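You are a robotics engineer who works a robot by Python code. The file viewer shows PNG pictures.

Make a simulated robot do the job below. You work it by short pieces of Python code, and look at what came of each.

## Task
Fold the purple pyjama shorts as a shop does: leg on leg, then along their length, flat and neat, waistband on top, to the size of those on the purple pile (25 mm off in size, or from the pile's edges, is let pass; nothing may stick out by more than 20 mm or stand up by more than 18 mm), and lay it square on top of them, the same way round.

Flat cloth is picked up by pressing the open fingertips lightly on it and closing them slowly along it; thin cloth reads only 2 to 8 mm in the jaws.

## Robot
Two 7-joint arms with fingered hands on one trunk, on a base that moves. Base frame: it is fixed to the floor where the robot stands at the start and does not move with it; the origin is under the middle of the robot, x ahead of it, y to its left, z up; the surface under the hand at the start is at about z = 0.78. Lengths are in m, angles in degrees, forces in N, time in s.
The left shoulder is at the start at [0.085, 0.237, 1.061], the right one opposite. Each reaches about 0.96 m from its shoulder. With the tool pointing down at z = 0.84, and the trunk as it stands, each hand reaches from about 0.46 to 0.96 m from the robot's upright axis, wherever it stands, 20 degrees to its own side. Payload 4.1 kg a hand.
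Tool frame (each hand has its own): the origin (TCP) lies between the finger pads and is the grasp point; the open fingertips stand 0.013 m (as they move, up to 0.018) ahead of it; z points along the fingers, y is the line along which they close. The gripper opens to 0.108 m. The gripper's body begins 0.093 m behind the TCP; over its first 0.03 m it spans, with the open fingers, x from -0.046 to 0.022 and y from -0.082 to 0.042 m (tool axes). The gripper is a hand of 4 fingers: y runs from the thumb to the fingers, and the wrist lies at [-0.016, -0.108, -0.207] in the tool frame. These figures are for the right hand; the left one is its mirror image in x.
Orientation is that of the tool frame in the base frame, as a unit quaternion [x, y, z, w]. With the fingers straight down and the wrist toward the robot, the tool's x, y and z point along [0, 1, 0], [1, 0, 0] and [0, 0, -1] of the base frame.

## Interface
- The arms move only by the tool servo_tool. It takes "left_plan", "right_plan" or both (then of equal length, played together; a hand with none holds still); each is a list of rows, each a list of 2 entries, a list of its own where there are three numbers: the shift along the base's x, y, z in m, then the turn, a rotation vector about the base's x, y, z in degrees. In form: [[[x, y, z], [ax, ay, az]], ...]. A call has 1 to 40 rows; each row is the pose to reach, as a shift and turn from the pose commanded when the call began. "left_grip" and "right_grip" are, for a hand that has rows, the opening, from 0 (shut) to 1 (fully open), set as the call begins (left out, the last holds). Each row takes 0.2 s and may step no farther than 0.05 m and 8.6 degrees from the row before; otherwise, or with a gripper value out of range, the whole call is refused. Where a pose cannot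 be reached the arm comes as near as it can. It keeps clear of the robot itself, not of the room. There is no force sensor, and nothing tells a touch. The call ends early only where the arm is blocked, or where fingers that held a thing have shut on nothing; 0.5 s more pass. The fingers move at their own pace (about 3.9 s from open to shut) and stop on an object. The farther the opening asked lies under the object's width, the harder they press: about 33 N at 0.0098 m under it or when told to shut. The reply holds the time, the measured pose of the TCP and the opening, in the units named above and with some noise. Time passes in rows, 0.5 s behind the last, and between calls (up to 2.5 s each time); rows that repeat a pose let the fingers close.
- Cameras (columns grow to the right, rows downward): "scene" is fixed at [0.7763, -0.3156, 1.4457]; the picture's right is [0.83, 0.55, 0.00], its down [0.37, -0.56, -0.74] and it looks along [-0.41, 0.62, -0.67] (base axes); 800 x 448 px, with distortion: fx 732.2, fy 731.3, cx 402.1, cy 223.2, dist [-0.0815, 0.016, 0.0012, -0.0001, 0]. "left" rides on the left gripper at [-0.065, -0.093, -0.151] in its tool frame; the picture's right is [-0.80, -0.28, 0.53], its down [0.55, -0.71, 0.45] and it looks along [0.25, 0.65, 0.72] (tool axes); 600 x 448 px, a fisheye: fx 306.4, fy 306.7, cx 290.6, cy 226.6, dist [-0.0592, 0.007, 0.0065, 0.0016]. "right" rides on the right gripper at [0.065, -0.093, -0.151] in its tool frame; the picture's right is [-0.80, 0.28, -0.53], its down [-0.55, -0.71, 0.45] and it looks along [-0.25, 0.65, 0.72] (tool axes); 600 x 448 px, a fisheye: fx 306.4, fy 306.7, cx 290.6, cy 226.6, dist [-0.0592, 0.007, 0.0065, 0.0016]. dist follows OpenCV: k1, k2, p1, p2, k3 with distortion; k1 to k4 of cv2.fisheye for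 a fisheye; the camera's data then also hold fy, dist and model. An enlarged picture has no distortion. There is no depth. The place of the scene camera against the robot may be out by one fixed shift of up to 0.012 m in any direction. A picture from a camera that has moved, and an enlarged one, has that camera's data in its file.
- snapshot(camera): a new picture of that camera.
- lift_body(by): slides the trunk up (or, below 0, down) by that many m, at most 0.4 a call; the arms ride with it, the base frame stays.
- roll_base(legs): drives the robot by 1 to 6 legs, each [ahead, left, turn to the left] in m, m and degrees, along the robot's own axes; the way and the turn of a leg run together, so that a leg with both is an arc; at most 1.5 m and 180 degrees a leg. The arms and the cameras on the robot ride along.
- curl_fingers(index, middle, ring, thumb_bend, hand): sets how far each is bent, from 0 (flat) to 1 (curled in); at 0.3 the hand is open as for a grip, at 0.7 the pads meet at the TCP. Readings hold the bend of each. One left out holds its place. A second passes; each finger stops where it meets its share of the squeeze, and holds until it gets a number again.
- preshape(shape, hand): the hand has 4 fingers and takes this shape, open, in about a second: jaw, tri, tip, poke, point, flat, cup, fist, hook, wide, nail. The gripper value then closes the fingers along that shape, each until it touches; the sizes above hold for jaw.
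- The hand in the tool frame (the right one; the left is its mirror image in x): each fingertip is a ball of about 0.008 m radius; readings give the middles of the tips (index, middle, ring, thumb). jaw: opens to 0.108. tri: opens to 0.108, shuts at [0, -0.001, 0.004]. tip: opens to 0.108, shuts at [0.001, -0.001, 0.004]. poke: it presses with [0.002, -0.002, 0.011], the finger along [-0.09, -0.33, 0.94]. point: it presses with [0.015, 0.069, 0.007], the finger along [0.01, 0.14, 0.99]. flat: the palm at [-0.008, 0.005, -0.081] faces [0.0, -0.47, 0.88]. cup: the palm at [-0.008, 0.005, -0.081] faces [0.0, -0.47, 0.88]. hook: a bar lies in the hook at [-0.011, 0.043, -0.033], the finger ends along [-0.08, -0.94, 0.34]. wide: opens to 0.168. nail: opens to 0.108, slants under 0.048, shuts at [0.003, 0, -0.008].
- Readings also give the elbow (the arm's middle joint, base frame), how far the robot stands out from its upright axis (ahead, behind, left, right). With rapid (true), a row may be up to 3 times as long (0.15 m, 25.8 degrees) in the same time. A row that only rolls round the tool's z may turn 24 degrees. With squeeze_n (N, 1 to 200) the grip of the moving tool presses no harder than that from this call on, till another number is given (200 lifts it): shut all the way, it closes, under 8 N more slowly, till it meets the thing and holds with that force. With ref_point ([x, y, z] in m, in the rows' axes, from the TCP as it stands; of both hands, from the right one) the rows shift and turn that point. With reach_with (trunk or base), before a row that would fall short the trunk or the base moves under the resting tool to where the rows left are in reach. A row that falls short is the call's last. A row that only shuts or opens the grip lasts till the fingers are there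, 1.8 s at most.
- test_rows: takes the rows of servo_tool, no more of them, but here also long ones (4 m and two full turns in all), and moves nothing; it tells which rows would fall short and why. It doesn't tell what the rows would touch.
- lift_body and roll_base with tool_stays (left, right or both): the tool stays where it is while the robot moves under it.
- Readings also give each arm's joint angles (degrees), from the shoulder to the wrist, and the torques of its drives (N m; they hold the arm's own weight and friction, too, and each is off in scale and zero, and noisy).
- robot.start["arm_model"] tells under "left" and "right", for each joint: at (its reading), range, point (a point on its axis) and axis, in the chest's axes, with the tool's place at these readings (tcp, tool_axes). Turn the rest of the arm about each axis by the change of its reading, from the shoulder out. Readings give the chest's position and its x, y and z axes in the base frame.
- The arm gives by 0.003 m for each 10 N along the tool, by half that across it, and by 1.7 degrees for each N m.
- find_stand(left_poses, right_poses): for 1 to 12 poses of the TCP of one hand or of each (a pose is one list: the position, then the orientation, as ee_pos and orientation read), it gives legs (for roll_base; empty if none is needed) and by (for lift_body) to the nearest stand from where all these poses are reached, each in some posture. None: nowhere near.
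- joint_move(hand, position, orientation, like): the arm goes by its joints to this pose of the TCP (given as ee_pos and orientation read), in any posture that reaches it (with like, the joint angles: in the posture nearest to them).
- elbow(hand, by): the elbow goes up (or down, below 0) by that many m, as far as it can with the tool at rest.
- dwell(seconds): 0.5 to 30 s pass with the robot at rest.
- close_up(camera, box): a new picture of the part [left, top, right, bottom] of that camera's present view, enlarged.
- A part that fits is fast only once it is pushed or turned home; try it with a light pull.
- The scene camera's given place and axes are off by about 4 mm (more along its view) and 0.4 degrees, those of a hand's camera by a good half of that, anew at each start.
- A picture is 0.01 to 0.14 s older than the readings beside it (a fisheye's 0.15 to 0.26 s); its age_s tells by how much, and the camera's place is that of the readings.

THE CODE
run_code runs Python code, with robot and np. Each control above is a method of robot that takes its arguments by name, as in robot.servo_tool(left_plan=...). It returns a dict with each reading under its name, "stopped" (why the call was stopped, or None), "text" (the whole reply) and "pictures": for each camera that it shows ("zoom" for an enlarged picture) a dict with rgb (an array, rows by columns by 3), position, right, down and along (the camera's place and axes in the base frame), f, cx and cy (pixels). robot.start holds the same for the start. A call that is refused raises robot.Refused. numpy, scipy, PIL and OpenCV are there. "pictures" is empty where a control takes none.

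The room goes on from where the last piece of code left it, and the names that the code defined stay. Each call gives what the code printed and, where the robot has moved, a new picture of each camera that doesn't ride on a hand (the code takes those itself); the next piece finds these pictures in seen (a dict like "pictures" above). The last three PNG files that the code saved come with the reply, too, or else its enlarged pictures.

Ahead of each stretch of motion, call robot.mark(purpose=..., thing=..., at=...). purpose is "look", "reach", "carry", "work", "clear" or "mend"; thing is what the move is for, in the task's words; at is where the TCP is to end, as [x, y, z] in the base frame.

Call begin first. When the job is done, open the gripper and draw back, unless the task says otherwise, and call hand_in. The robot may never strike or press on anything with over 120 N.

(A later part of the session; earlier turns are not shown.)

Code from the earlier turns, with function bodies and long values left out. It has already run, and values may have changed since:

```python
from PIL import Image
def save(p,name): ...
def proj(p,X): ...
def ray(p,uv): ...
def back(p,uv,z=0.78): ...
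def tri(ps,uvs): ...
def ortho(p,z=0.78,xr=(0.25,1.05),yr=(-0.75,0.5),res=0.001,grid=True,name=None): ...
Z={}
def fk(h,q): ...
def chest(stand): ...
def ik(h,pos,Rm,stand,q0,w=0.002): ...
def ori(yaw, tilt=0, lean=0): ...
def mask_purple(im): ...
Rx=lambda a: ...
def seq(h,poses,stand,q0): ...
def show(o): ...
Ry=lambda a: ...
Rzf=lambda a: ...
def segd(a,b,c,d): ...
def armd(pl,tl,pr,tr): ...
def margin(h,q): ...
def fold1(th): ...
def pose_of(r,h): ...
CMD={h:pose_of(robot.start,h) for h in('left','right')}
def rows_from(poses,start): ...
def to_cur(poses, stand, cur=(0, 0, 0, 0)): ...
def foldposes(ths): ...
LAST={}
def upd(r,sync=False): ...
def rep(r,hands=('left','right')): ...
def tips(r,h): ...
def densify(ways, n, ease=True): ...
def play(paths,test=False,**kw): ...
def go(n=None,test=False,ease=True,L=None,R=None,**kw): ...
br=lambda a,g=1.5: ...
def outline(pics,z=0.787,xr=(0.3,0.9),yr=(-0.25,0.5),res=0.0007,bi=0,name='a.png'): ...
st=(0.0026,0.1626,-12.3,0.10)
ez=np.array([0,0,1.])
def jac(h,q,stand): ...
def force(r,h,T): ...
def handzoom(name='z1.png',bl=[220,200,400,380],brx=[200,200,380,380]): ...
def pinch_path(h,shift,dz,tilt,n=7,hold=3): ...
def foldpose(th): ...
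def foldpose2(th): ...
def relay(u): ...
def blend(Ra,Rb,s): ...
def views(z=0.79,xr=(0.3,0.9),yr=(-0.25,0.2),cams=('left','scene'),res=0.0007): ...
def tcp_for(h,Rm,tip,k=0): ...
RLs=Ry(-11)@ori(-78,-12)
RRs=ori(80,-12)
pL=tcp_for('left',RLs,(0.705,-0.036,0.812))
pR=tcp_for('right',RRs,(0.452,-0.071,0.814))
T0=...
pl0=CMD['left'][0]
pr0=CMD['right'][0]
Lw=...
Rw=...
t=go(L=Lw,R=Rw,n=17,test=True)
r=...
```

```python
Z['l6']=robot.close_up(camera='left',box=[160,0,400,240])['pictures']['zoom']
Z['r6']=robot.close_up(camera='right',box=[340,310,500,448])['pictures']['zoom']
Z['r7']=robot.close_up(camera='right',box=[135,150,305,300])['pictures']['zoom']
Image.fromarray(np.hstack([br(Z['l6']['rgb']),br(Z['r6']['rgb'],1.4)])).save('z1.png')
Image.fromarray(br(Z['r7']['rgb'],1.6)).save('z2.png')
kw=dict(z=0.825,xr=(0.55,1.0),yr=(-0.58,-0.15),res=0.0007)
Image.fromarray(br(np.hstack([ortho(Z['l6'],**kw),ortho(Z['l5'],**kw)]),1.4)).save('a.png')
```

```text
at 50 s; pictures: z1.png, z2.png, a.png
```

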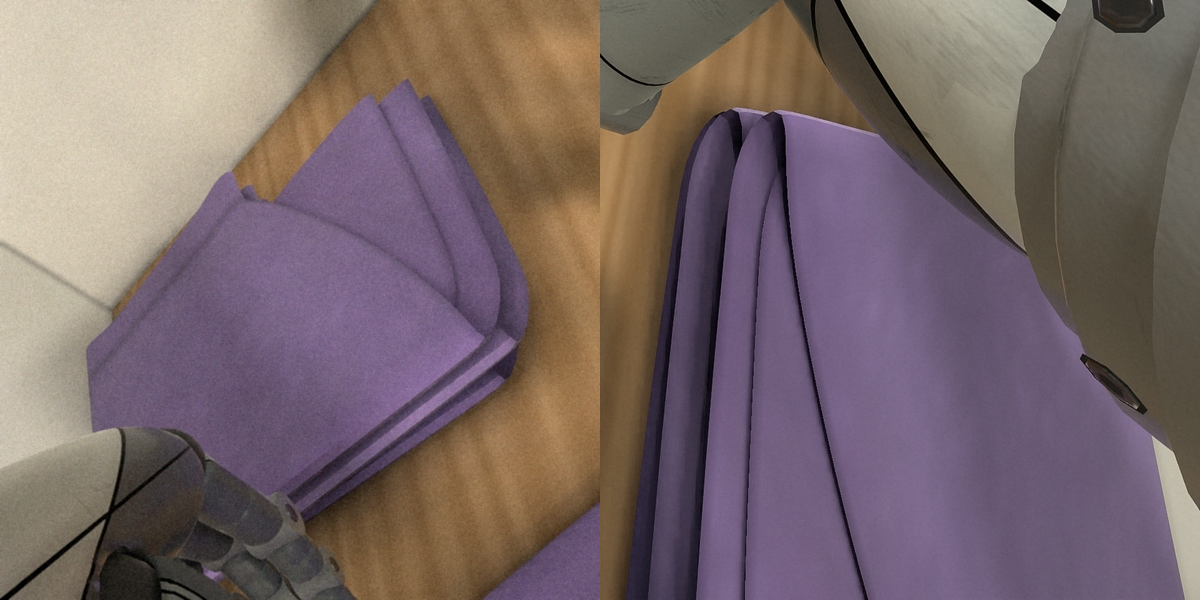

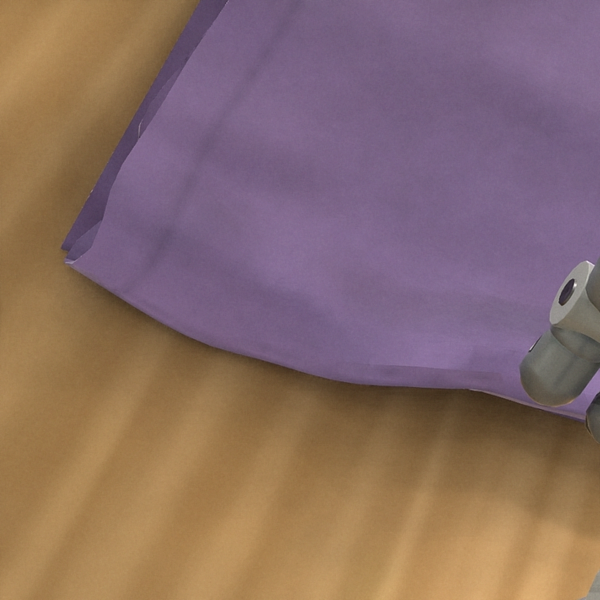

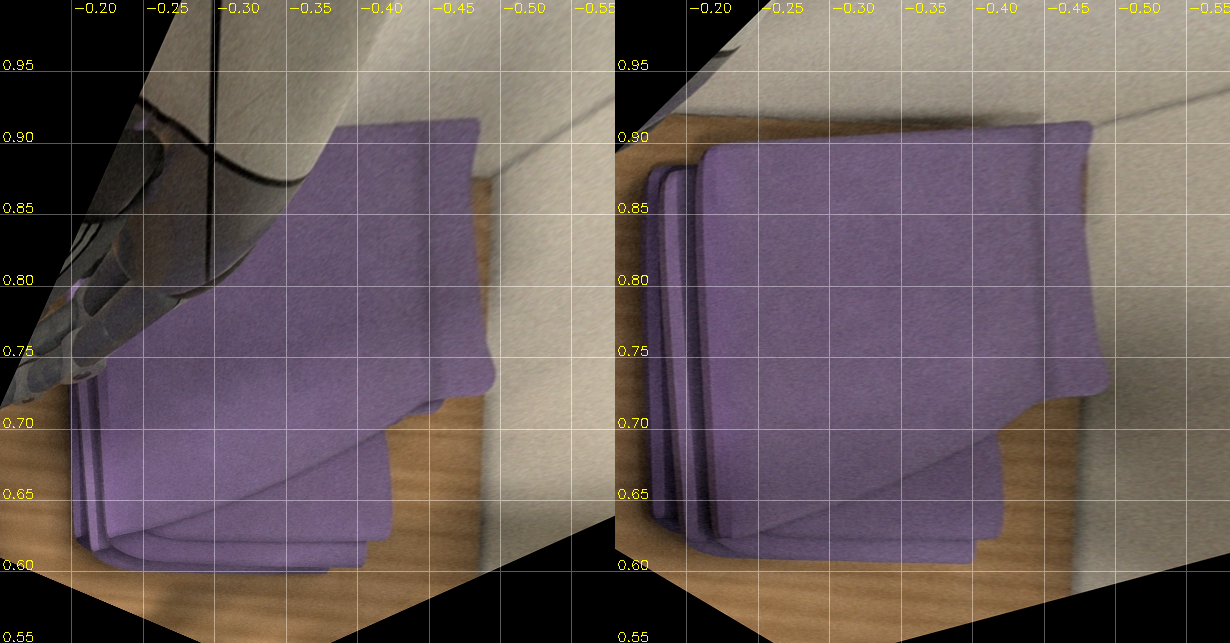

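```python
for nm,ps,uvs in [('near-left',[Z['l3'],Z['r3'],Z['l6'],Z['r6']],[(440,486),(112,449),(484,340),(183,114)]),('waist near',[Z['l3'],Z['r2'],Z['l6']],[(501,308),(412,192),(231,172)]),('waist far',[Z['l3'],Z['l6'],Z['l']],[(288,345),(87,347),(483,195)]),('hem',[Z['r2'],Z['l6']],[(268,398),(371,96)])]:
    X,e=tri(ps,uvs); print(nm,X.round(4),np.round(e,4))
qLc=np.array(LAST['left_joint angles']);qRc=np.array(LAST['right_joint angles'])
def elbow_worst(pts):
    s,e,w=pts[1],pts[3],pts[5]; d=(w-s)/np.linalg.norm(w-s); c=s+d*((e-s)@d); r_=np.linalg.norm(e-c)
    return c[1]-r_*np.sqrt(1-d[1]**2)
def keyposes(yl=12,yr=25):
    L=[((0.56,0.08,0.86),ori(yl)),((0.56,0.08,0.797),ori(yl)),((0.60,0.07,0.98),ori(yl-8,12)),((0.72,-0.02,1.12),ori(-25,30)),((0.84,-0.27,1.13),ori(-60,42)),((0.875,-0.51,1.09),ori(-68,48)),((0.868,-0.38,0.96),ori(-70,42)),((0.862,-0.235,0.85),ori(-72,30))]
    Rr=[((0.565,-0.128,0.86),ori(yr)),((0.565,-0.128,0.797),ori(yr)),((0.585,-0.138,0.98),ori(yr-8,12)),((0.615,-0.2,1.12),ori(-12,30)),((0.65,-0.355,1.13),ori(-45,40)),((0.667,-0.52,1.09),ori(-56,42)),((0.66,-0.39,0.96),ori(-58,38)),((0.654,-0.245,0.85),ori(-58,28))]
    return L,Rr
L,Rr=keyposes()
for stB in [(0,0.0,-38,0.10),(0,-0.03,-38,0.10),(0,-0.03,-33,0.10),(0.03,0.0,-35,0.10),(0,-0.03,-38,0.18)]:
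    oL=seq('left',L,stB,np.array([30,40,-30,120,20,-100,60.]));oR=seq('right',Rr,stB,np.array([70,20,-70,100,40,-80,30.]))
    print(stB); 
    if stB==(0,-0.03,-38,0.10): show(oL);show(oR)
    print(' eL',[round(o[1]*1000+o[2]) for o in oL],'eR',[round(o[1]*1000+o[2]) for o in oR],'d',[round(float(armd(a[3],pl[0],b[3],pr[0])),2) for a,b,pl,pr in zip(oL,oR,L,Rr)],'worst elbow',[round(float(elbow_worst(o[3])),2) for o in oR])
    t=robot.test_rows(left_plan=rows_from(to_cur(L,stB,st),CMD['left']),right_plan=rows_from(to_cur(Rr,stB,st),CMD['right'])); print(t['text'].split('left fingertips')[0])
```

```text
near-left [ 0.625  -0.2264  0.8287] [0.0056 0.0054 0.0033 0.0028]
waist near [ 0.7245 -0.4835  0.8294] [0.0038 0.0059 0.0027]
waist far [ 0.9053 -0.4722  0.8315] [0.0004 0.0011 0.0008]
hem [ 0.6257 -0.4233  0.8245] [0.0037 0.0037]
(0, 0.0, -38, 0.1)
 eL [0, 0, 12, 0, 0, 0, 0, 0] eR [0, 0, 0, 0, 0, 0, 0, 0] d [0.21, 0.21, 0.15, 0.13, 0.13, 0.19, 0.11, 0.06] worst elbow [-0.44, -0.43, -0.47, -0.46, -0.45, -0.49, -0.41, -0.3]
left hand would fall short: row 1, 2 (row 1: joint 4, 6 at its end (1 is at the shoulder); short by 0.141 m and 26.0 degrees; another posture of the arm reaches the last pose; with reach_with the robot looks for a place from which the rows are in reach)

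(0, -0.03, -38, 0.1)
   [  31.  -20.   47.  141.  -39. -103.  -17.] err 0.006 0.8 elb [ 0.28 -0.11  0.85] wr [0.46 0.07 1.07]
   [ 12. -20.  35. 138. -30. -95.  -2.] err 0.000 0.0 elb [ 0.21 -0.04  0.8 ] wr [0.45 0.07 1.  ]
   [116.  -2. 119. 141. -49. -65. -89.] err 0.012 1.9 elb [ 0.4  -0.22  1.3 ] wr [0.47 0.07 1.17]
   [ 123.    4.  113.  126.  -46.  -82. -100.] err 0.000 0.0 elb [ 0.39 -0.2   1.36] wr [0.55 0.08 1.24]
   [114.   7. 123.  83. -31. -83. -96.] err 0.000 0.0 elb [ 0.44 -0.19  1.31] wr [ 0.74 -0.07  1.21]
   [ 97.  11. 119.  26. -19. -48. -86.] err 0.000 0.0 elb [ 0.5  -0.16  1.21] wr [ 0.81 -0.29  1.15]
   [  93.    8.  124.   52.  -18.  -72. -100.] err 0.000 0.0 elb [ 0.5  -0.16  1.17] wr [ 0.81 -0.17  1.04]
   [  84.   13.  122.   57.  -25.  -83. -105.] err 0.000 0.0 elb [ 0.53 -0.12  1.12] wr [ 0.82 -0.04  0.97]
   [ 65.   4. -68.  96.  42. -71.  37.] err 0.000 0.0 elb [ 0.24 -0.42  0.99] wr [ 0.47 -0.19  1.07]
   [ 60.   3. -73.  91.  37. -65.  35.] err 0.000 0.0 elb [ 0.22 -0.41  0.96] wr [ 0.47 -0.19  1.  ]
   [ 68.   5. -60. 104.  34. -75.  46.] err 0.000 0.0 elb [ 0.24 -0.43  1.02] wr [ 0.45 -0.2   1.16]
   [ 75.   3. -55. 104.  11. -92.  65.] err 0.000 0.0 elb [ 0.27 -0.42  1.06] wr [ 0.42 -0.17  1.25]
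   [  78.    6.  -60.   87.   -5. -101.   78.] err 0.000 0.0 elb [ 0.27 -0.43  1.08] wr [ 0.49 -0.21  1.22]
   [ 75.  14. -61.  74.  -7. -89.  83.] err 0.000 0.0 elb [ 0.24 -0.48  1.08] wr [ 0.53 -0.35  1.17]
   [ 68.  -0. -68.  69. -12. -98.  92.] err 0.000 0.0 elb [ 0.25 -0.4   1.01] wr [ 0.53 -0.22  1.06]
   [ 63. -18. -73.  53.  -9. -98. 100.] err 0.000 0.0 elb [ 0.26 -0.28  0.98] wr [ 0.54 -0.09  0.98]
 eL [7, 0, 14, 0, 0, 0, 0, 0] eR [0, 0, 0, 0, 0, 0, 0, 0] d [0.2, 0.21, 0.12, 0.1, 0.09, 0.16, 0.11, 0.12] worst elbow [-0.45, -0.44, -0.48, -0.47, -0.46, -0.51, -0.43, -0.31]
left hand would fall short: row 1, 2, 3, 4 (row 1: joint 4, 6 at its end (1 is at the shoulder); short by 0.166 m and 29.0 degrees; another posture of the arm reaches the last pose; with reach_with the robot looks for a place from which the rows are in reach)
right hand would fall short: row 8 (row 8: the arm would meet the robot's body; short by 0.006 m and 0.0 degrees; the last pose is in reach with the trunk moved by -0.2 m; with reach_with the robot looks for a place from which the rows are in reach)

(0, -0.03, -33, 0.1)
 eL [0, 0, 7, 0, 0, 0, 0, 0] eR [0, 0, 0, 0, 0, 0, 0, 0] d [0.21, 0.21, 0.16, 0.14, 0.14, 0.19, 0.16, 0.12] worst elbow [-0.47, -0.46, -0.49, -0.48, -0.48, -0.52, -0.44, -0.33]
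left hand would fall short: row 1 (row 1: joint 4, 6 at its end (1 is at the shoulder); short by 0.103 m and 19.0 degrees; another posture of the arm reaches the last pose; with reach_with the robot looks for a place from which the rows are in reach)

(0.03, 0.0, -35, 0.1)
 eL [11, 0, 24, 0, 0, 0, 0, 0] eR [0, 0, 0, 0, 0, 0, 0, 0] d [0.21, 0.21, 0.17, 0.16, 0.16, 0.18, 0.1, 0.05] worst elbow [-0.47, -0.46, -0.49, -0.48, -0.48, -0.52, -0.45, -0.34]
left hand would fall short: row 1, 2, 3, 4 (row 1: joint 4, 6 at its end (1 is at the shoulder); short by 0.15 m and 28.0 degrees; another posture of the arm reaches the last pose; with reach_with the robot looks for a place from which the rows are in reach)

(0, -0.03, -38, 0.18)
 eL [0, 0, 17, 0, 0, 0, 0, 0] eR [0, 0, 0, 0, 0, 0, 0, 0] d [0.21, 0.21, 0.19, 0.17, 0.15, 0.16, 0.09, 0.05] worst elbow [-0.44, -0.42, -0.47, -0.47, -0.46, -0.5, -0.41, -0.28]
left hand would fall short: row 3, 4 (row 3: the arm would meet the robot's body; short by 0.021 m and 2.0 degrees; another posture of the arm reaches the last pose; with reach_with the robot looks for a place from which the rows are in reach)
right hand would fall short: row 8 (row 8: the arm would meet the robot's body; short by 0.036 m and 2.0 degrees; the last pose is in reach with the trunk moved by -0.3 m; with reach_with the robot looks for a place from which the rows are in reach)
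at 50 s; pictures: scene
```

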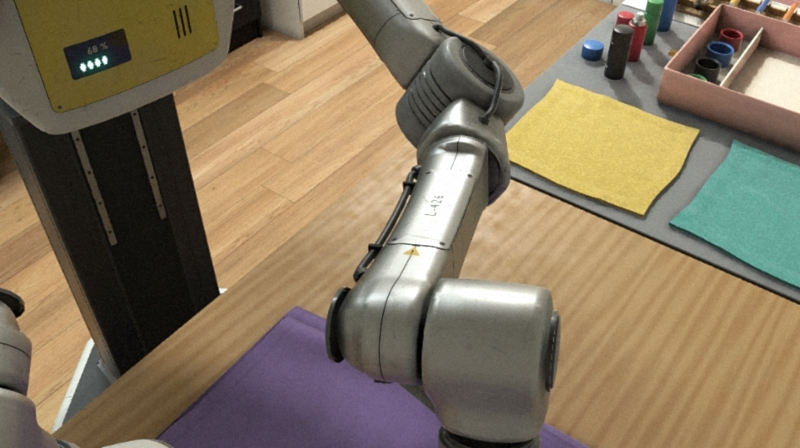

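```python
Lw=[((0.66,-0.01,0.90),Ry(-4)@ori(-40,-2)),((0.558,0.078,0.875),ori(10,3))]
Rw=[((0.50,-0.19,0.89),ori(55,-4)),((0.568,-0.128,0.875),ori(25,0))]
t=go(L=Lw,R=Rw,test=True); print(t['text'])
if 'every row is in reach' in t['text']:
    robot.mark(purpose='reach',thing='purple pyjama shorts',at=[0.568,-0.128,0.797])
    r=go(L=Lw,R=Rw,left_grip=0.6,right_grip=0.6); rep(r)
    PI=views(cams=('left','right'))
```

```text
every row is in reach
left fingertips at the last pose, as now bent (base frame): [[0.587, 0.073, 0.874], [0.583, 0.091, 0.873], [0.58, 0.109, 0.878], [0.526, 0.074, 0.872]]
right fingertips at the last pose, as now bent (base frame): [[0.592, -0.108, 0.871], [0.598, -0.125, 0.871], [0.606, -0.14, 0.875], [0.542, -0.142, 0.872]]
t 53.9 stopped None base [0.0026, 0.1626, -12.3] chest [0.0035, 0.1564, 1.1545]
  left [0.5564 0.0776 0.8773] d [-1.6 -0.4  2.3] dang 0.4 w 0.0635 bend [0.46, 0.46, 0.46, 0.47] q [62.3, 31.1, -73.5, 124.4, 31.5, -115.8, 114.4] elb [0.491, 0.404, 1.024]
  right [ 0.5676 -0.1272  0.8756] d [-0.4  0.8  0.6] dang 0.4 w 0.0627 bend [0.46, 0.46, 0.46, 0.47] q [58.2, 62.3, -67.7, 121.6, 52.3, -54.1, 42.2] elb [0.223, -0.421, 1.102]
at 54 s; pictures: scene, z1.png, a.png
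```

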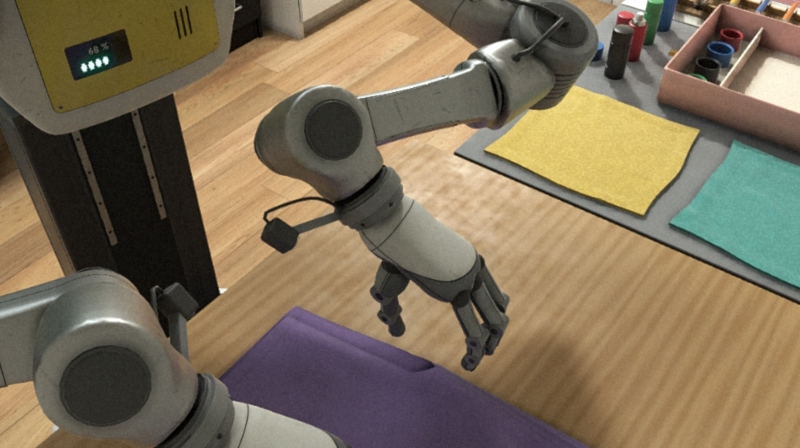

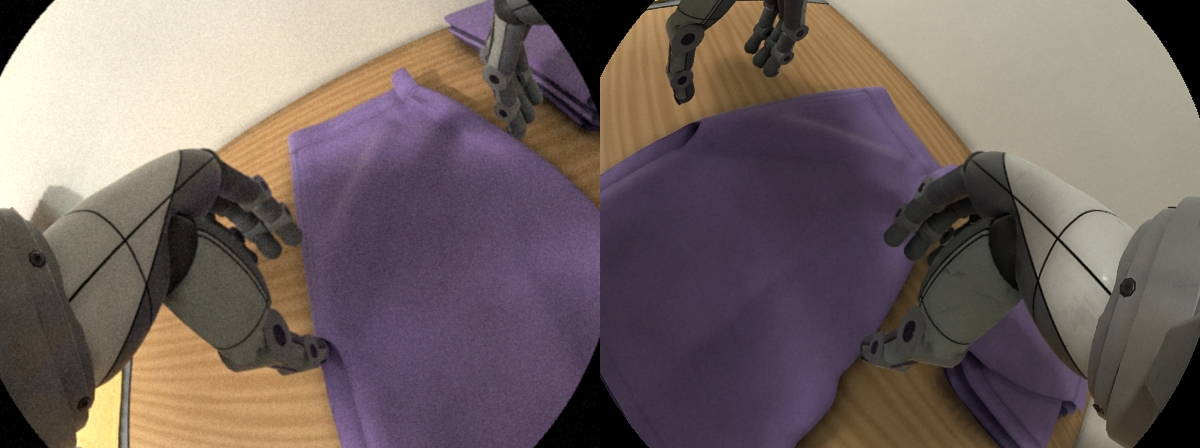

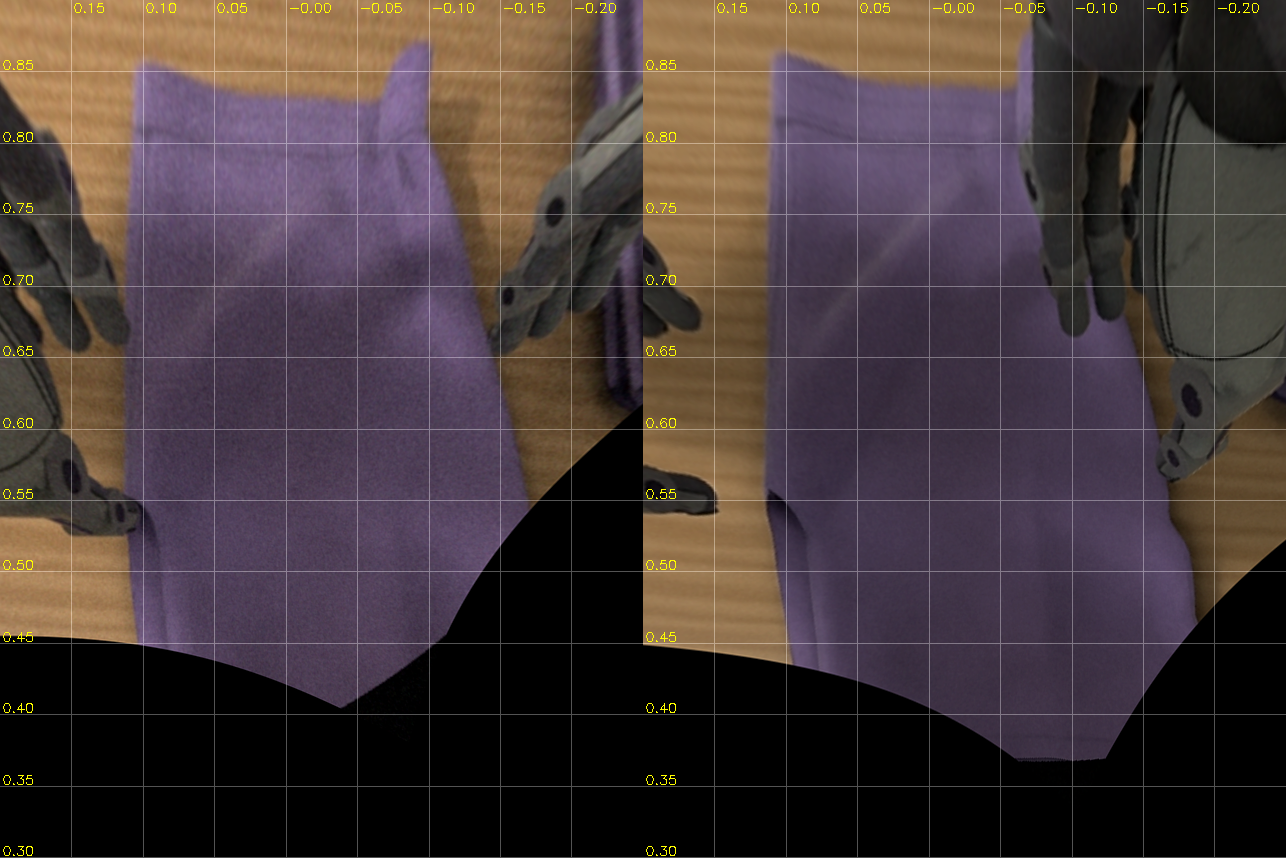

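```python
zl,zr=handzoom('z2.png',bl=[350,45,470,165],brx=[260,70,380,190]); Z['l8']=zl; Z['r8']=zr
zl,zr=handzoom('z1.png',bl=[270,60,450,240],brx=[50,70,200,220])
```

```text
at 54 s; pictures: z2.png, z1.png
```

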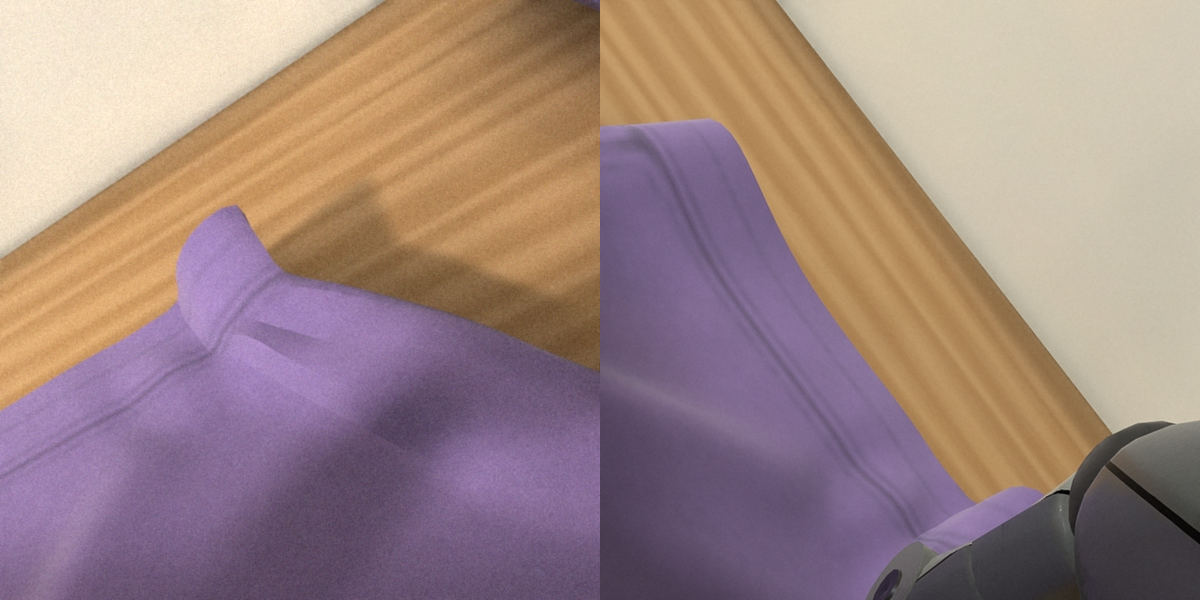

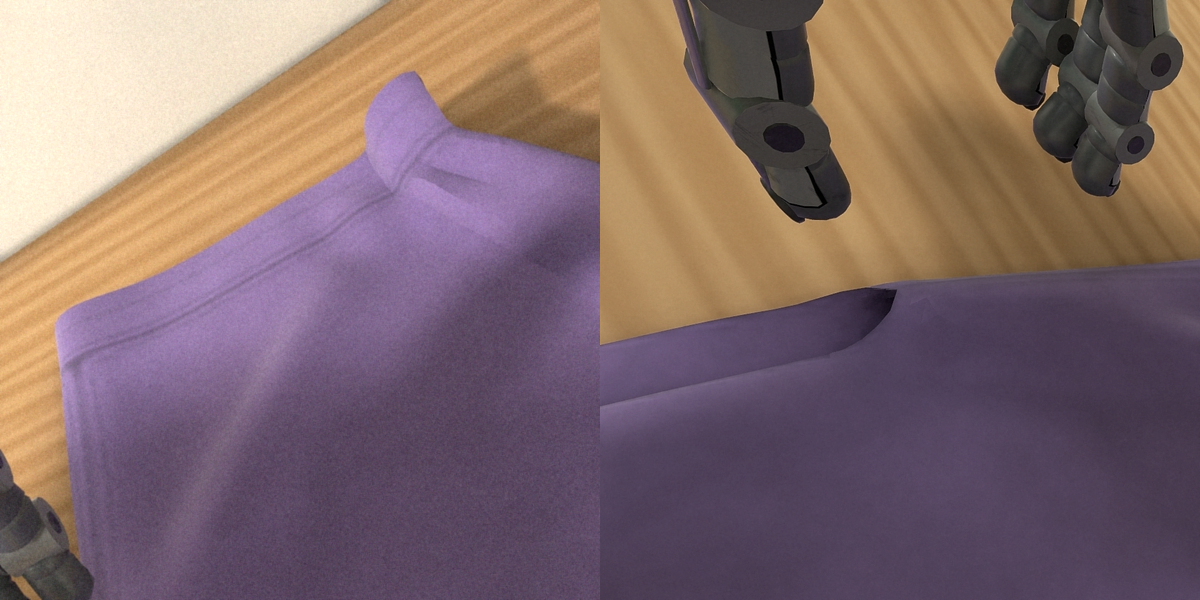

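```python
G2L=np.array([0.5635,0.075,0]); G2R=np.array([0.564,-0.129,0])
T0={h:np.array(LAST[h+'_joint torques']) for h in('left','right')}
robot.mark(purpose='reach',thing='purple pyjama shorts',at=[0.564,-0.129,0.796])
r=go(L=[(G2L+ez*0.815,ori(10,1.2)),(G2L+ez*0.7935,ori(10,1.2))],R=[(G2R+ez*0.815,ori(25,1.2)),(G2R+ez*0.7952,ori(25,1.2))],n=9); rep(r)
for h in('left','right'): print(h,tips(r,h).round(4).tolist(),force(r,h,T0[h]).round(1))
handzoom('z2.png',bl=[220,180,420,380],brx=[180,180,380,380]);
```

```text
t 56.4 stopped None base [0.0026, 0.1626, -12.3] chest [0.0023, 0.1565, 1.1552]
  left [0.5615 0.0742 0.7968] d [-2.  -0.8  3.3] dang 0.1 w 0.065 bend [0.46, 0.46, 0.46, 0.46] q [62.7, 31.8, -85.0, 117.5, 29.7, -103.2, 119.9] elb [0.49, 0.409, 1.023]
  right [ 0.5637 -0.1287  0.7978] d [-0.3  0.3  2.6] dang 0.2 w 0.0638 bend [0.46, 0.46, 0.46, 0.46] q [49.8, 58.4, -69.8, 116.9, 40.8, -48.8, 43.1] elb [0.211, -0.413, 1.049]
left [[0.6026, 0.0726, 0.7939], [0.5989, 0.0911, 0.7934], [0.597, 0.1078, 0.7982], [0.5207, 0.0715, 0.793]] [-0.1 -0.6  2.4]
right [[0.5967, -0.1048, 0.7944], [0.604, -0.1209, 0.7937], [0.6122, -0.1374, 0.7988], [0.5287, -0.1484, 0.7939]] [ 4.1 -1.2  4.7]
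at 56 s; pictures: scene, z2.png
```

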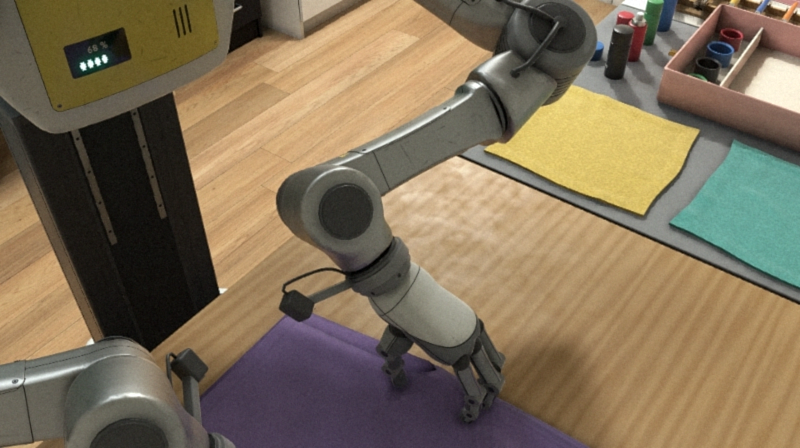

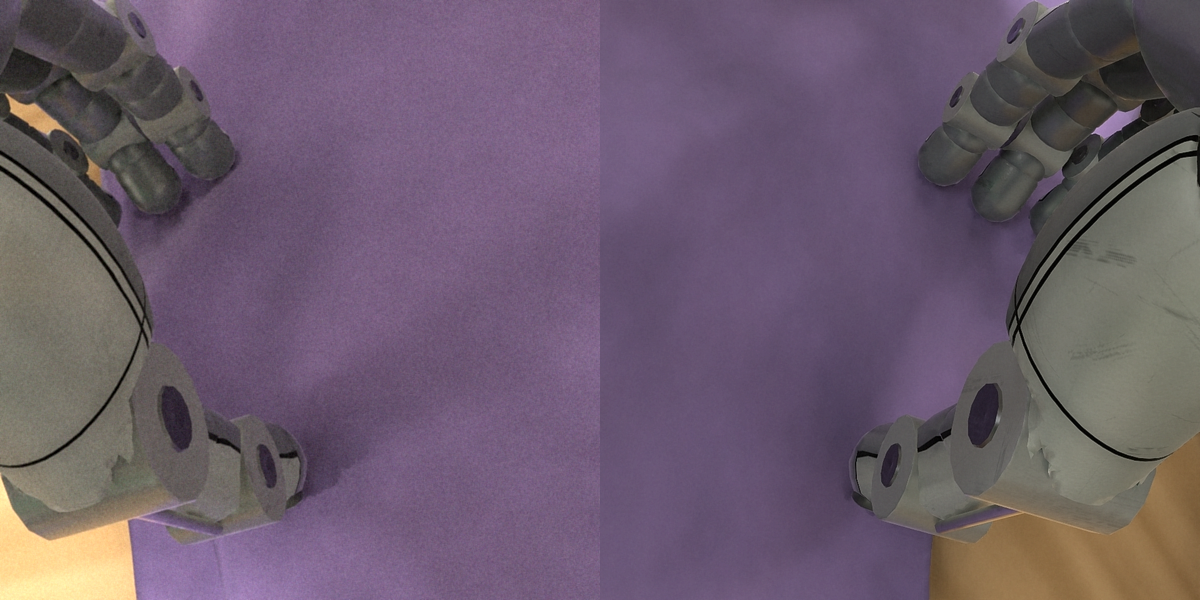

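```python
pl=pinch_path('left',[0,0,0],-0.0008,0,n=7,hold=7); pr=pinch_path('right',[0,0,0],0,0,n=7,hold=7)
r=play({'left':pl,'right':pr},left_grip=0.0,right_grip=0.0,squeeze_n=20); rep(r)
for h in('left','right'): print(h,tips(r,h).round(4).tolist(),force(r,h,T0[h]).round(1))
PJ=views(cams=('left','right'))
s=robot.close_up(camera='scene',box=[340,310,560,433])['pictures']['zoom']; save(s,'z2.png')
```

```text
t 62.7 stopped None base [0.0026, 0.1626, -12.3] chest [0.0018, 0.1568, 1.1551]
  left [0.5614 0.0738 0.7979] d [-2.1 -1.2  5.2] dang 0.2 w 0.0 bend [0.7, 0.71, 0.71, 0.66] q [62.8, 31.8, -84.9, 117.5, 29.8, -103.2, 119.8] elb [0.491, 0.409, 1.023]
  right [ 0.5646 -0.1271  0.799 ] d [0.6 1.9 3.8] dang 0.2 w 0.0 bend [0.69, 0.71, 0.71, 0.66] q [50.0, 58.3, -69.8, 116.8, 41.1, -48.6, 42.8] elb [0.212, -0.412, 1.049]
left [[0.5644, 0.0635, 0.7942], [0.5628, 0.083, 0.7931], [0.5588, 0.1015, 0.7965], [0.5445, 0.071, 0.7934]] [ 0.3 -1.3  4.6]
right [[0.564, -0.1187, 0.7937], [0.573, -0.1354, 0.794], [0.5788, -0.15, 0.798], [0.5502, -0.1342, 0.7945]] [2.5 1.  7.2]
at 63 s; pictures: scene, z1.png, a.png, z2.png
```

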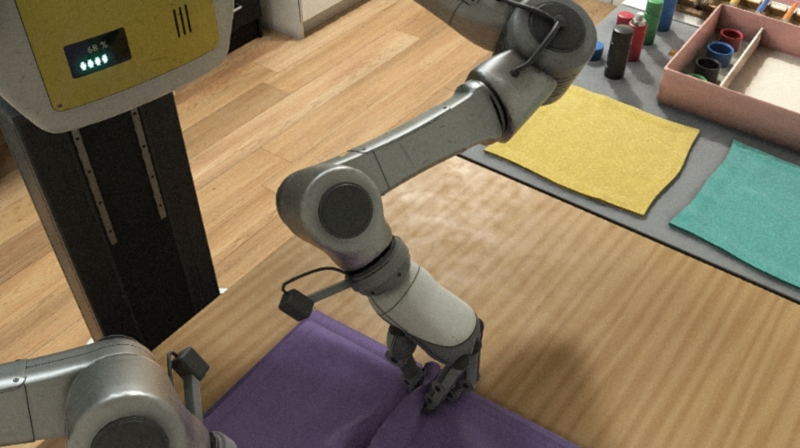

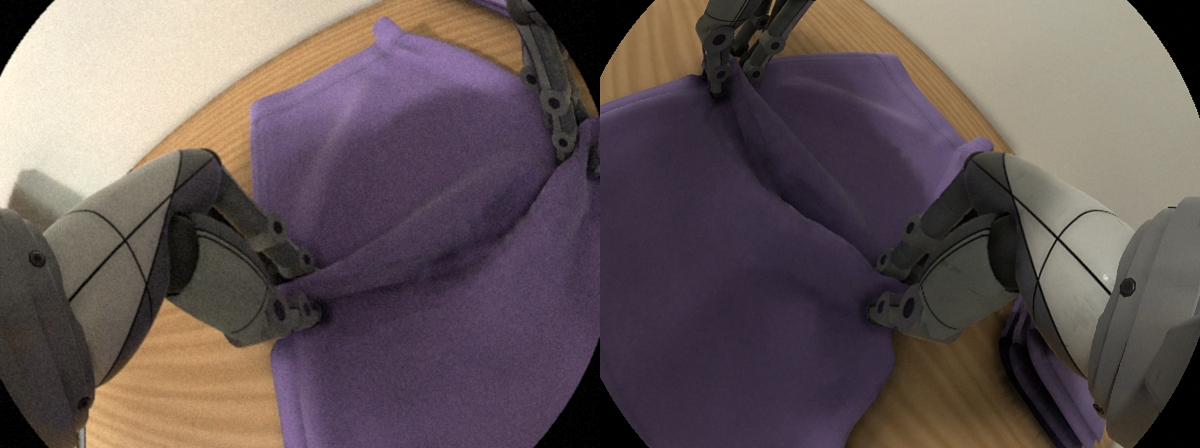

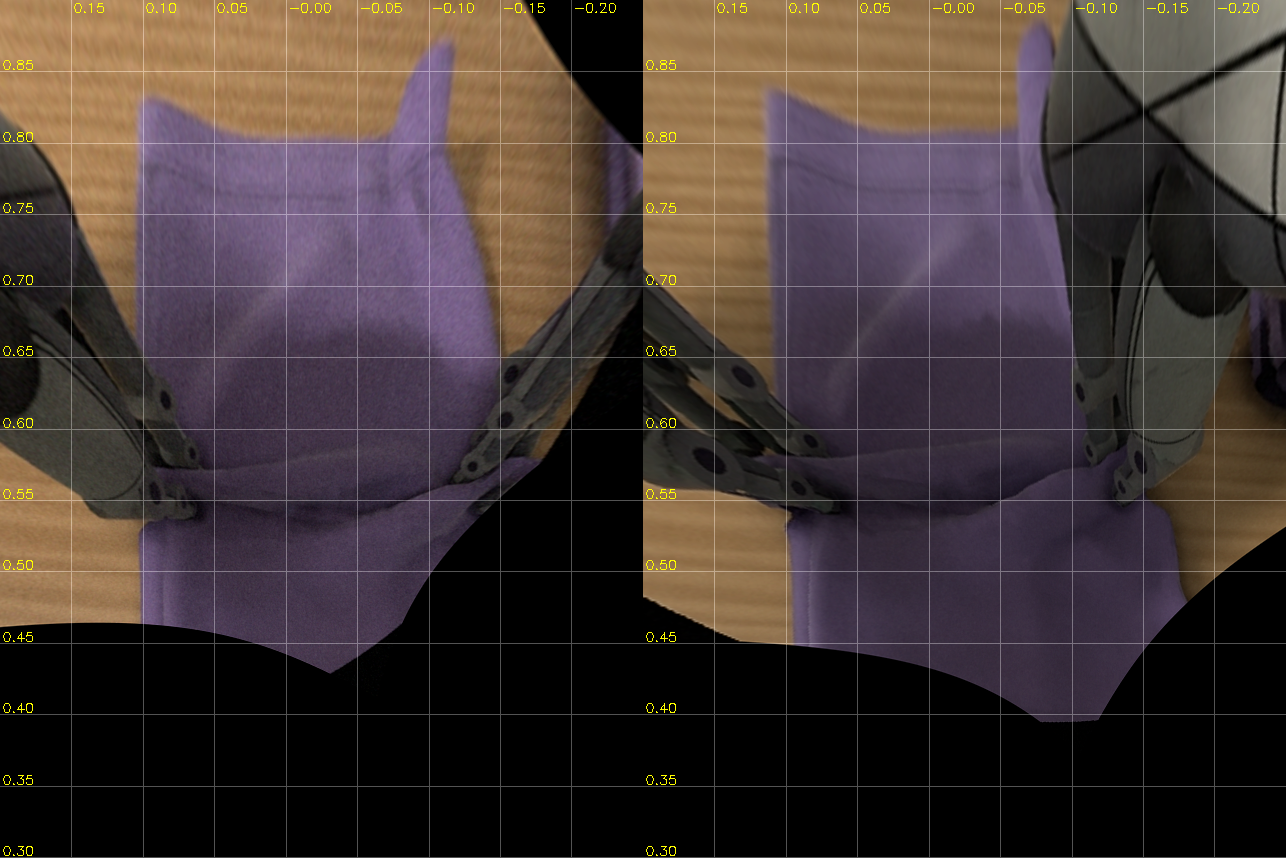

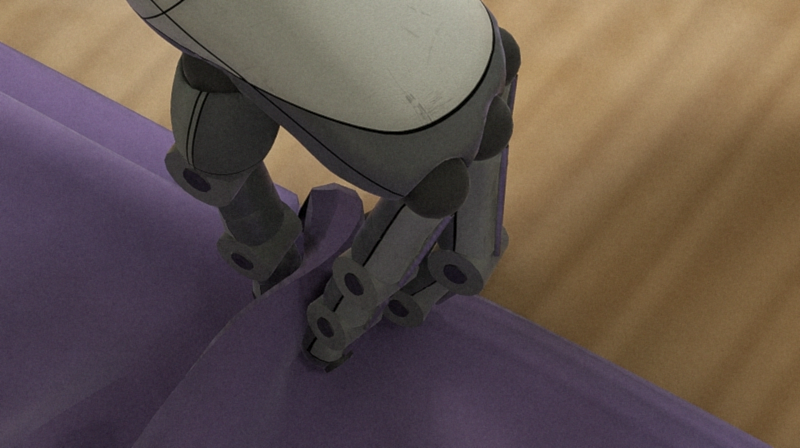

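```python
HL0,RHL0=CMD['left'];HR0,RHR0=CMD['right']
hv=(HL0-HR0)/2; hv[2]=0
def carry(M,phi,tau,lL=0,yL=0,lR=0,yR=0,tL=0,tR=0,sc=1.0):
    A=Rzf(phi); M=np.array(M,float)
    # lean about the cloth's normal (x at pinch); l>0 moves the wrist toward the outer seam side
    return (M+A@hv*sc-ez*0.0017,A@Rzf(yL)@Rx(lL)@Ry(-tau-tL)@RHL0),(M-A@hv*sc,A@Rzf(yR)@Rx(lR)@Ry(-tau-tR)@RHR0)
def cgo(keys,n=None,test=False,**kw):
    C=[carry(*k[:3],**(k[3] if len(k)>3 else {})) for k in keys]
    return go(L=[c[0] for c in C],R=[c[1] for c in C],n=n,test=test,**kw)
K1=[((0.566,-0.027,0.83),0,1),((0.575,-0.028,0.885),0,6)]
K2=[((0.61,-0.05,1.0),-4,17),((0.655,-0.12,1.11),-20,29),((0.70,-0.22,1.125),-45,35)]
print(cgo(K1+K2,test=True)['text'])
robot.mark(purpose='work',thing='purple pyjama shorts',at=[0.63,-0.29,1.125])
r=cgo(K1,n=9); rep(r)
PK=views(cams=('left','right'))
```

```text
every row is in reach
left fingertips at the last pose, as now bent (base frame): [[0.766, -0.159, 1.123], [0.78, -0.145, 1.122], [0.788, -0.128, 1.123], [0.76, -0.143, 1.112]]
right fingertips at the last pose, as now bent (base frame): [[0.636, -0.288, 1.121], [0.629, -0.305, 1.126], [0.62, -0.317, 1.132], [0.617, -0.29, 1.113]]
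t 65.9 stopped None base [0.0026, 0.1626, -12.3] chest [0.0035, 0.156, 1.1552]
  left [0.573  0.0728 0.8858] d [-1.8 -1.2  2.5] dang 0.2 w 0.0 bend [0.7, 0.71, 0.71, 0.66] q [76.0, 35.5, -87.5, 124.7, 37.9, -106.2, 126.6] elb [0.516, 0.401, 1.113]
  right [ 0.575  -0.1307  0.8848] d [-0.3 -0.7 -0.2] dang 0.2 w 0.0 bend [0.69, 0.7, 0.71, 0.66] q [54.8, 63.4, -66.6, 123.4, 42.1, -50.6, 45.6] elb [0.208, -0.427, 1.092]
at 66 s; pictures: scene, z1.png, a.png
```

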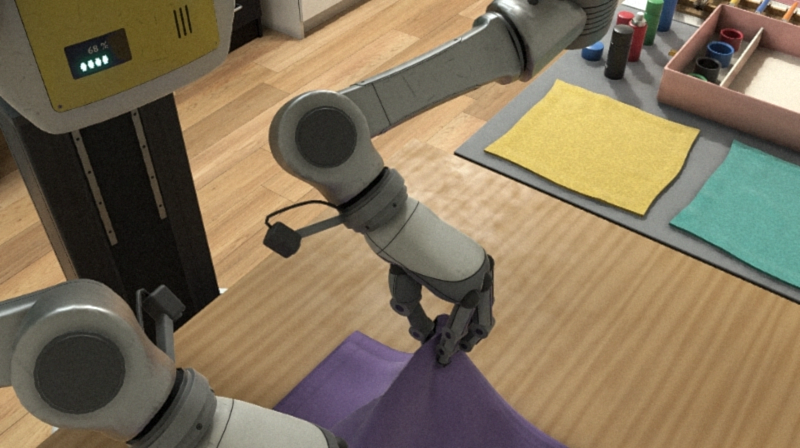

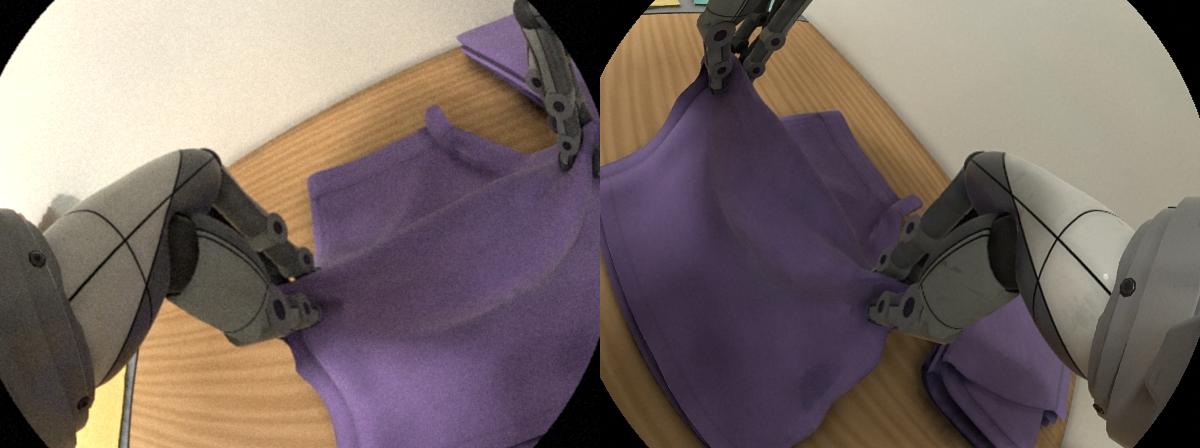

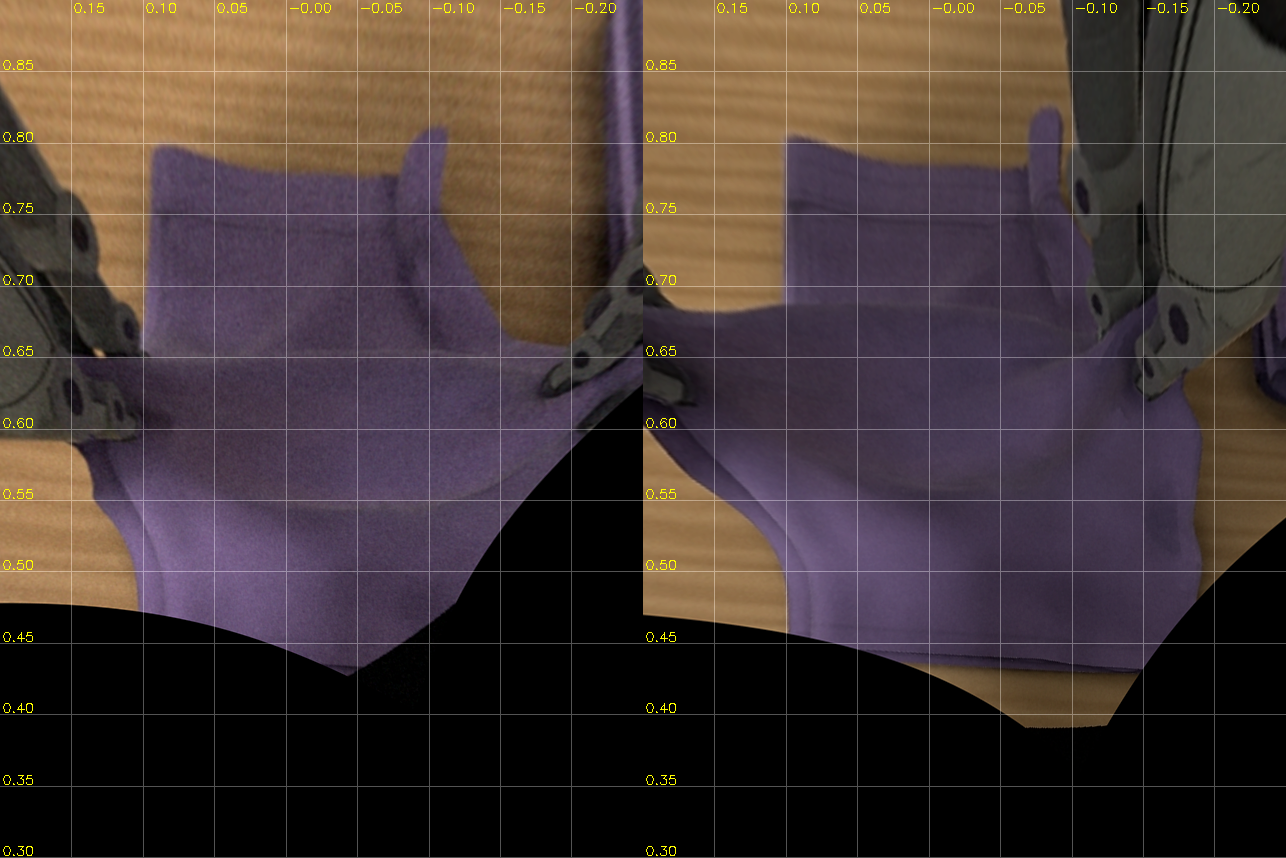

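```python
PHI=-85.6
def laykeys(tend=35):
    Mx=lambda y:0.7575+0.047*(-0.243-y)
    return [((0.745,-0.40,1.125),-72,42,dict(lL=10,yL=4,lR=3,sc=1.015)),
        ((Mx(-0.515),-0.515,1.095),PHI,46,dict(lL=16,yL=8,lR=3,sc=1.015)),
        ((Mx(-0.445),-0.445,1.018),PHI,44,dict(lL=14,yL=7,lR=3,sc=1.015)),
        ((Mx(-0.35),-0.35,0.93),PHI,40,dict(lL=10,yL=5,lR=3,yR=5,tR=-4,sc=1.015)),
        ((Mx(-0.24),-0.24,0.856),PHI,tend+5,dict(lL=5,yL=2,lR=3,yR=10,tR=-10,sc=1.015))]
def cposes(keys):
    C=[carry(*k[:3],**(k[3] if len(k)>3 else {})) for k in keys]; return [c[0] for c in C],[c[1] for c in C]
# sign check of the lean: wrist offsets
L,Rr=cposes(laykeys())
for (p,Rm),(p2,R2) in zip(L,Rr): print(p.round(3),(p+Rm@np.array([0.016,-0.108,-0.207])).round(3),p2.round(3),(p2+R2@np.array([-0.016,-0.108,-0.207])).round(3))
```

```text
[ 0.843 -0.368  1.123] [ 0.745 -0.169  1.198] [ 0.647 -0.432  1.125] [ 0.519 -0.255  1.21 ]
[ 0.873 -0.507  1.093] [ 0.805 -0.29   1.151] [ 0.667 -0.523  1.095] [ 0.585 -0.316  1.165]
[ 0.87  -0.437  1.016] [ 0.806 -0.221  1.082] [ 0.664 -0.453  1.018] [ 0.582 -0.248  1.096]
[ 0.866 -0.342  0.928] [ 0.812 -0.129  1.01 ] [ 0.659 -0.358  0.93 ] [ 0.56  -0.175  1.036]
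[ 0.861 -0.232  0.854] [ 0.825 -0.016  0.938] [ 0.654 -0.248  0.856] [ 0.542 -0.086  0.982]
at 66 s; pictures: none, as the robot has not moved
```

```python
L,Rr=cposes([((0.70,-0.22,1.125),-45,35,dict(sc=1.015))]+laykeys())
for stB in [(0,0.0,-36,0.10),(0,-0.02,-36,0.10),(0,-0.02,-36,0.03),(0,-0.03,-33,0.05),(0,-0.04,-38,0.05),(0.02,-0.01,-34,0.05),(0.03,0.0,-33,0.10)]:
    oL=seq('left',L,stB,np.array([60,35,-20,100,40,-80,0.]));oR=seq('right',Rr,stB,np.array([70,20,-60,100,20,-80,60.]))
    print(stB,' eL',[round(o[1]*1000+o[2]) for o in oL],'eR',[round(o[1]*1000+o[2]) for o in oR],'j4L',[round(o[0][3]) for o in oL],'j2R',[round(o[0][1]) for o in oR],'worst elbow',[round(float(elbow_worst(o[3])),2) for o in oR])
    t=robot.test_rows(left_plan=rows_from(to_cur(L,stB,st),CMD['left']),right_plan=rows_from(to_cur(Rr,stB,st),CMD['right'])); print('    ',t['text'].split('left fingertips')[0])
```

```text
(0, 0.0, -36, 0.1)  eL [0, 0, 1, 18, 36, 35] eR [0, 0, 0, 0, 0, 0] j4L [119, 80, 21, 5, 5, 5] j2R [16, 16, 13, 6, -1, -11] worst elbow [-0.47, -0.46, -0.44, -0.4, -0.37, -0.31]
     left hand would fall short: row 3 (row 3: the arm is stretched; short by 0.009 m and 1.0 degrees; another posture of the arm reaches the last pose; with reach_with the robot looks for a place from which the rows are in reach)

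(0, -0.02, -36, 0.1)  eL [0, 0, 0, 0, 0, 0] eR [0, 0, 0, 0, 0, 0] j4L [121, 83, 38, 57, 66, 67] j2R [14, 14, 11, 4, -3, -13] worst elbow [-0.48, -0.47, -0.45, -0.41, -0.38, -0.31]
     every row is in reach

(0, -0.02, -36, 0.03)  eL [0, 0, 0, 0, 0, 0] eR [0, 0, 0, 0, 0, 0] j4L [119, 81, 37, 59, 71, 74] j2R [14, 16, 13, 7, 0, -10] worst elbow [-0.47, -0.47, -0.45, -0.42, -0.39, -0.33]
     every row is in reach

(0, -0.03, -33, 0.05)  eL [0, 0, 0, 0, 0, 0] eR [0, 0, 0, 0, 0, 0] j4L [118, 80, 30, 56, 68, 70] j2R [16, 18, 16, 9, 2, -8] worst elbow [-0.48, -0.48, -0.47, -0.44, -0.4, -0.34]
     every row is in reach

(0, -0.04, -38, 0.05)  eL [0, 0, 0, 0, 0, 0] eR [0, 0, 0, 0, 0, 0] j4L [122, 87, 50, 66, 75, 76] j2R [10, 11, 8, 2, -6, -16] worst elbow [-0.48, -0.47, -0.45, -0.42, -0.38, -0.32]
     right hand would fall short: row 6 (row 6: the arm would meet the robot's body; short by 0.011 m and 1.0 degrees; no clear posture reaches the last pose from here; it does with the base 0.071 m ahead and 0.071 to the left and the trunk moved by 0.15; it does with the tool turned by [4.0, -13.0, 7.0] degrees about the base axes; with reach_with the robot looks for a place from which the rows are in reach)

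(0.02, -0.01, -34, 0.05)  eL [0, 0, 0, 0, 0, 0] eR [0, 0, 0, 0, 0, 0] j4L [121, 83, 40, 60, 72, 76] j2R [18, 21, 19, 12, 5, -5] worst elbow [-0.48, -0.48, -0.47, -0.44, -0.41, -0.34]
     every row is in reach

(0.03, 0.0, -33, 0.1)  eL [0, 0, 0, 0, 0, 0] eR [0, 0, 0, 0, 0, 0] j4L [122, 84, 38, 58, 69, 72] j2R [21, 23, 21, 14, 6, -4] worst elbow [-0.49, -0.49, -0.48, -0.44, -0.41, -0.34]
     every row is in reach
at 66 s; pictures: scene
```

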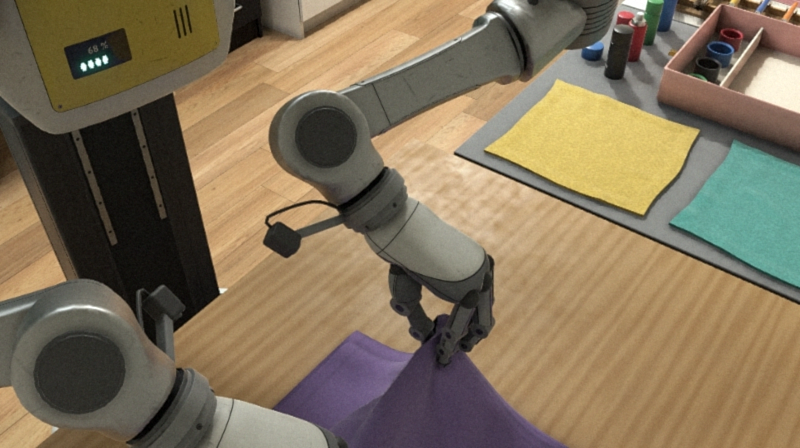

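```python
K2=[((0.61,-0.05,1.0),-4,17,dict(sc=1.012)),((0.655,-0.12,1.11),-20,29,dict(sc=1.015)),((0.70,-0.22,1.125),-45,35,dict(sc=1.015))]
t=cgo(K2,n=20,test=True); print(t['text'])
if 'every row is in reach' in t['text']:
    robot.mark(purpose='work',thing='purple pyjama shorts',at=[0.627,-0.293,1.125])
    r=cgo(K2,n=20); rep(r)
    PL_={c:robot.snapshot(camera=c)['pictures'][c] for c in('left','right','scene')}
    Image.fromarray(np.hstack([br(PL_['left']['rgb']),br(PL_['right']['rgb'],1.3)])).save('z1.png')
```

```text
every row is in reach
left fingertips at the last pose, as now bent (base frame): [[0.767, -0.158, 1.123], [0.781, -0.144, 1.122], [0.789, -0.128, 1.122], [0.761, -0.142, 1.112]]
right fingertips at the last pose, as now bent (base frame): [[0.635, -0.289, 1.121], [0.628, -0.306, 1.126], [0.619, -0.318, 1.132], [0.615, -0.292, 1.113]]
t 70.4 stopped None base [0.0026, 0.1626, -12.3] chest [0.0044, 0.1552, 1.1546]
  left [ 0.771  -0.1487  1.1251] d [-2.  -2.1  1.8] dang 0.3 w 0.0 bend [0.7, 0.7, 0.71, 0.66] q [94.6, 30.0, -85.9, 81.9, 23.8, -42.2, 92.5] elb [0.517, 0.326, 1.225]
  right [ 0.6268 -0.2943  1.1244] d [-0.2 -0.9 -0.6] dang 0.1 w 0.0 bend [0.68, 0.7, 0.71, 0.67] q [64.8, 68.7, -56.7, 123.1, 19.5, -85.5, 70.1] elb [0.209, -0.434, 1.1599]
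at 71 s; pictures: scene, z1.png
```

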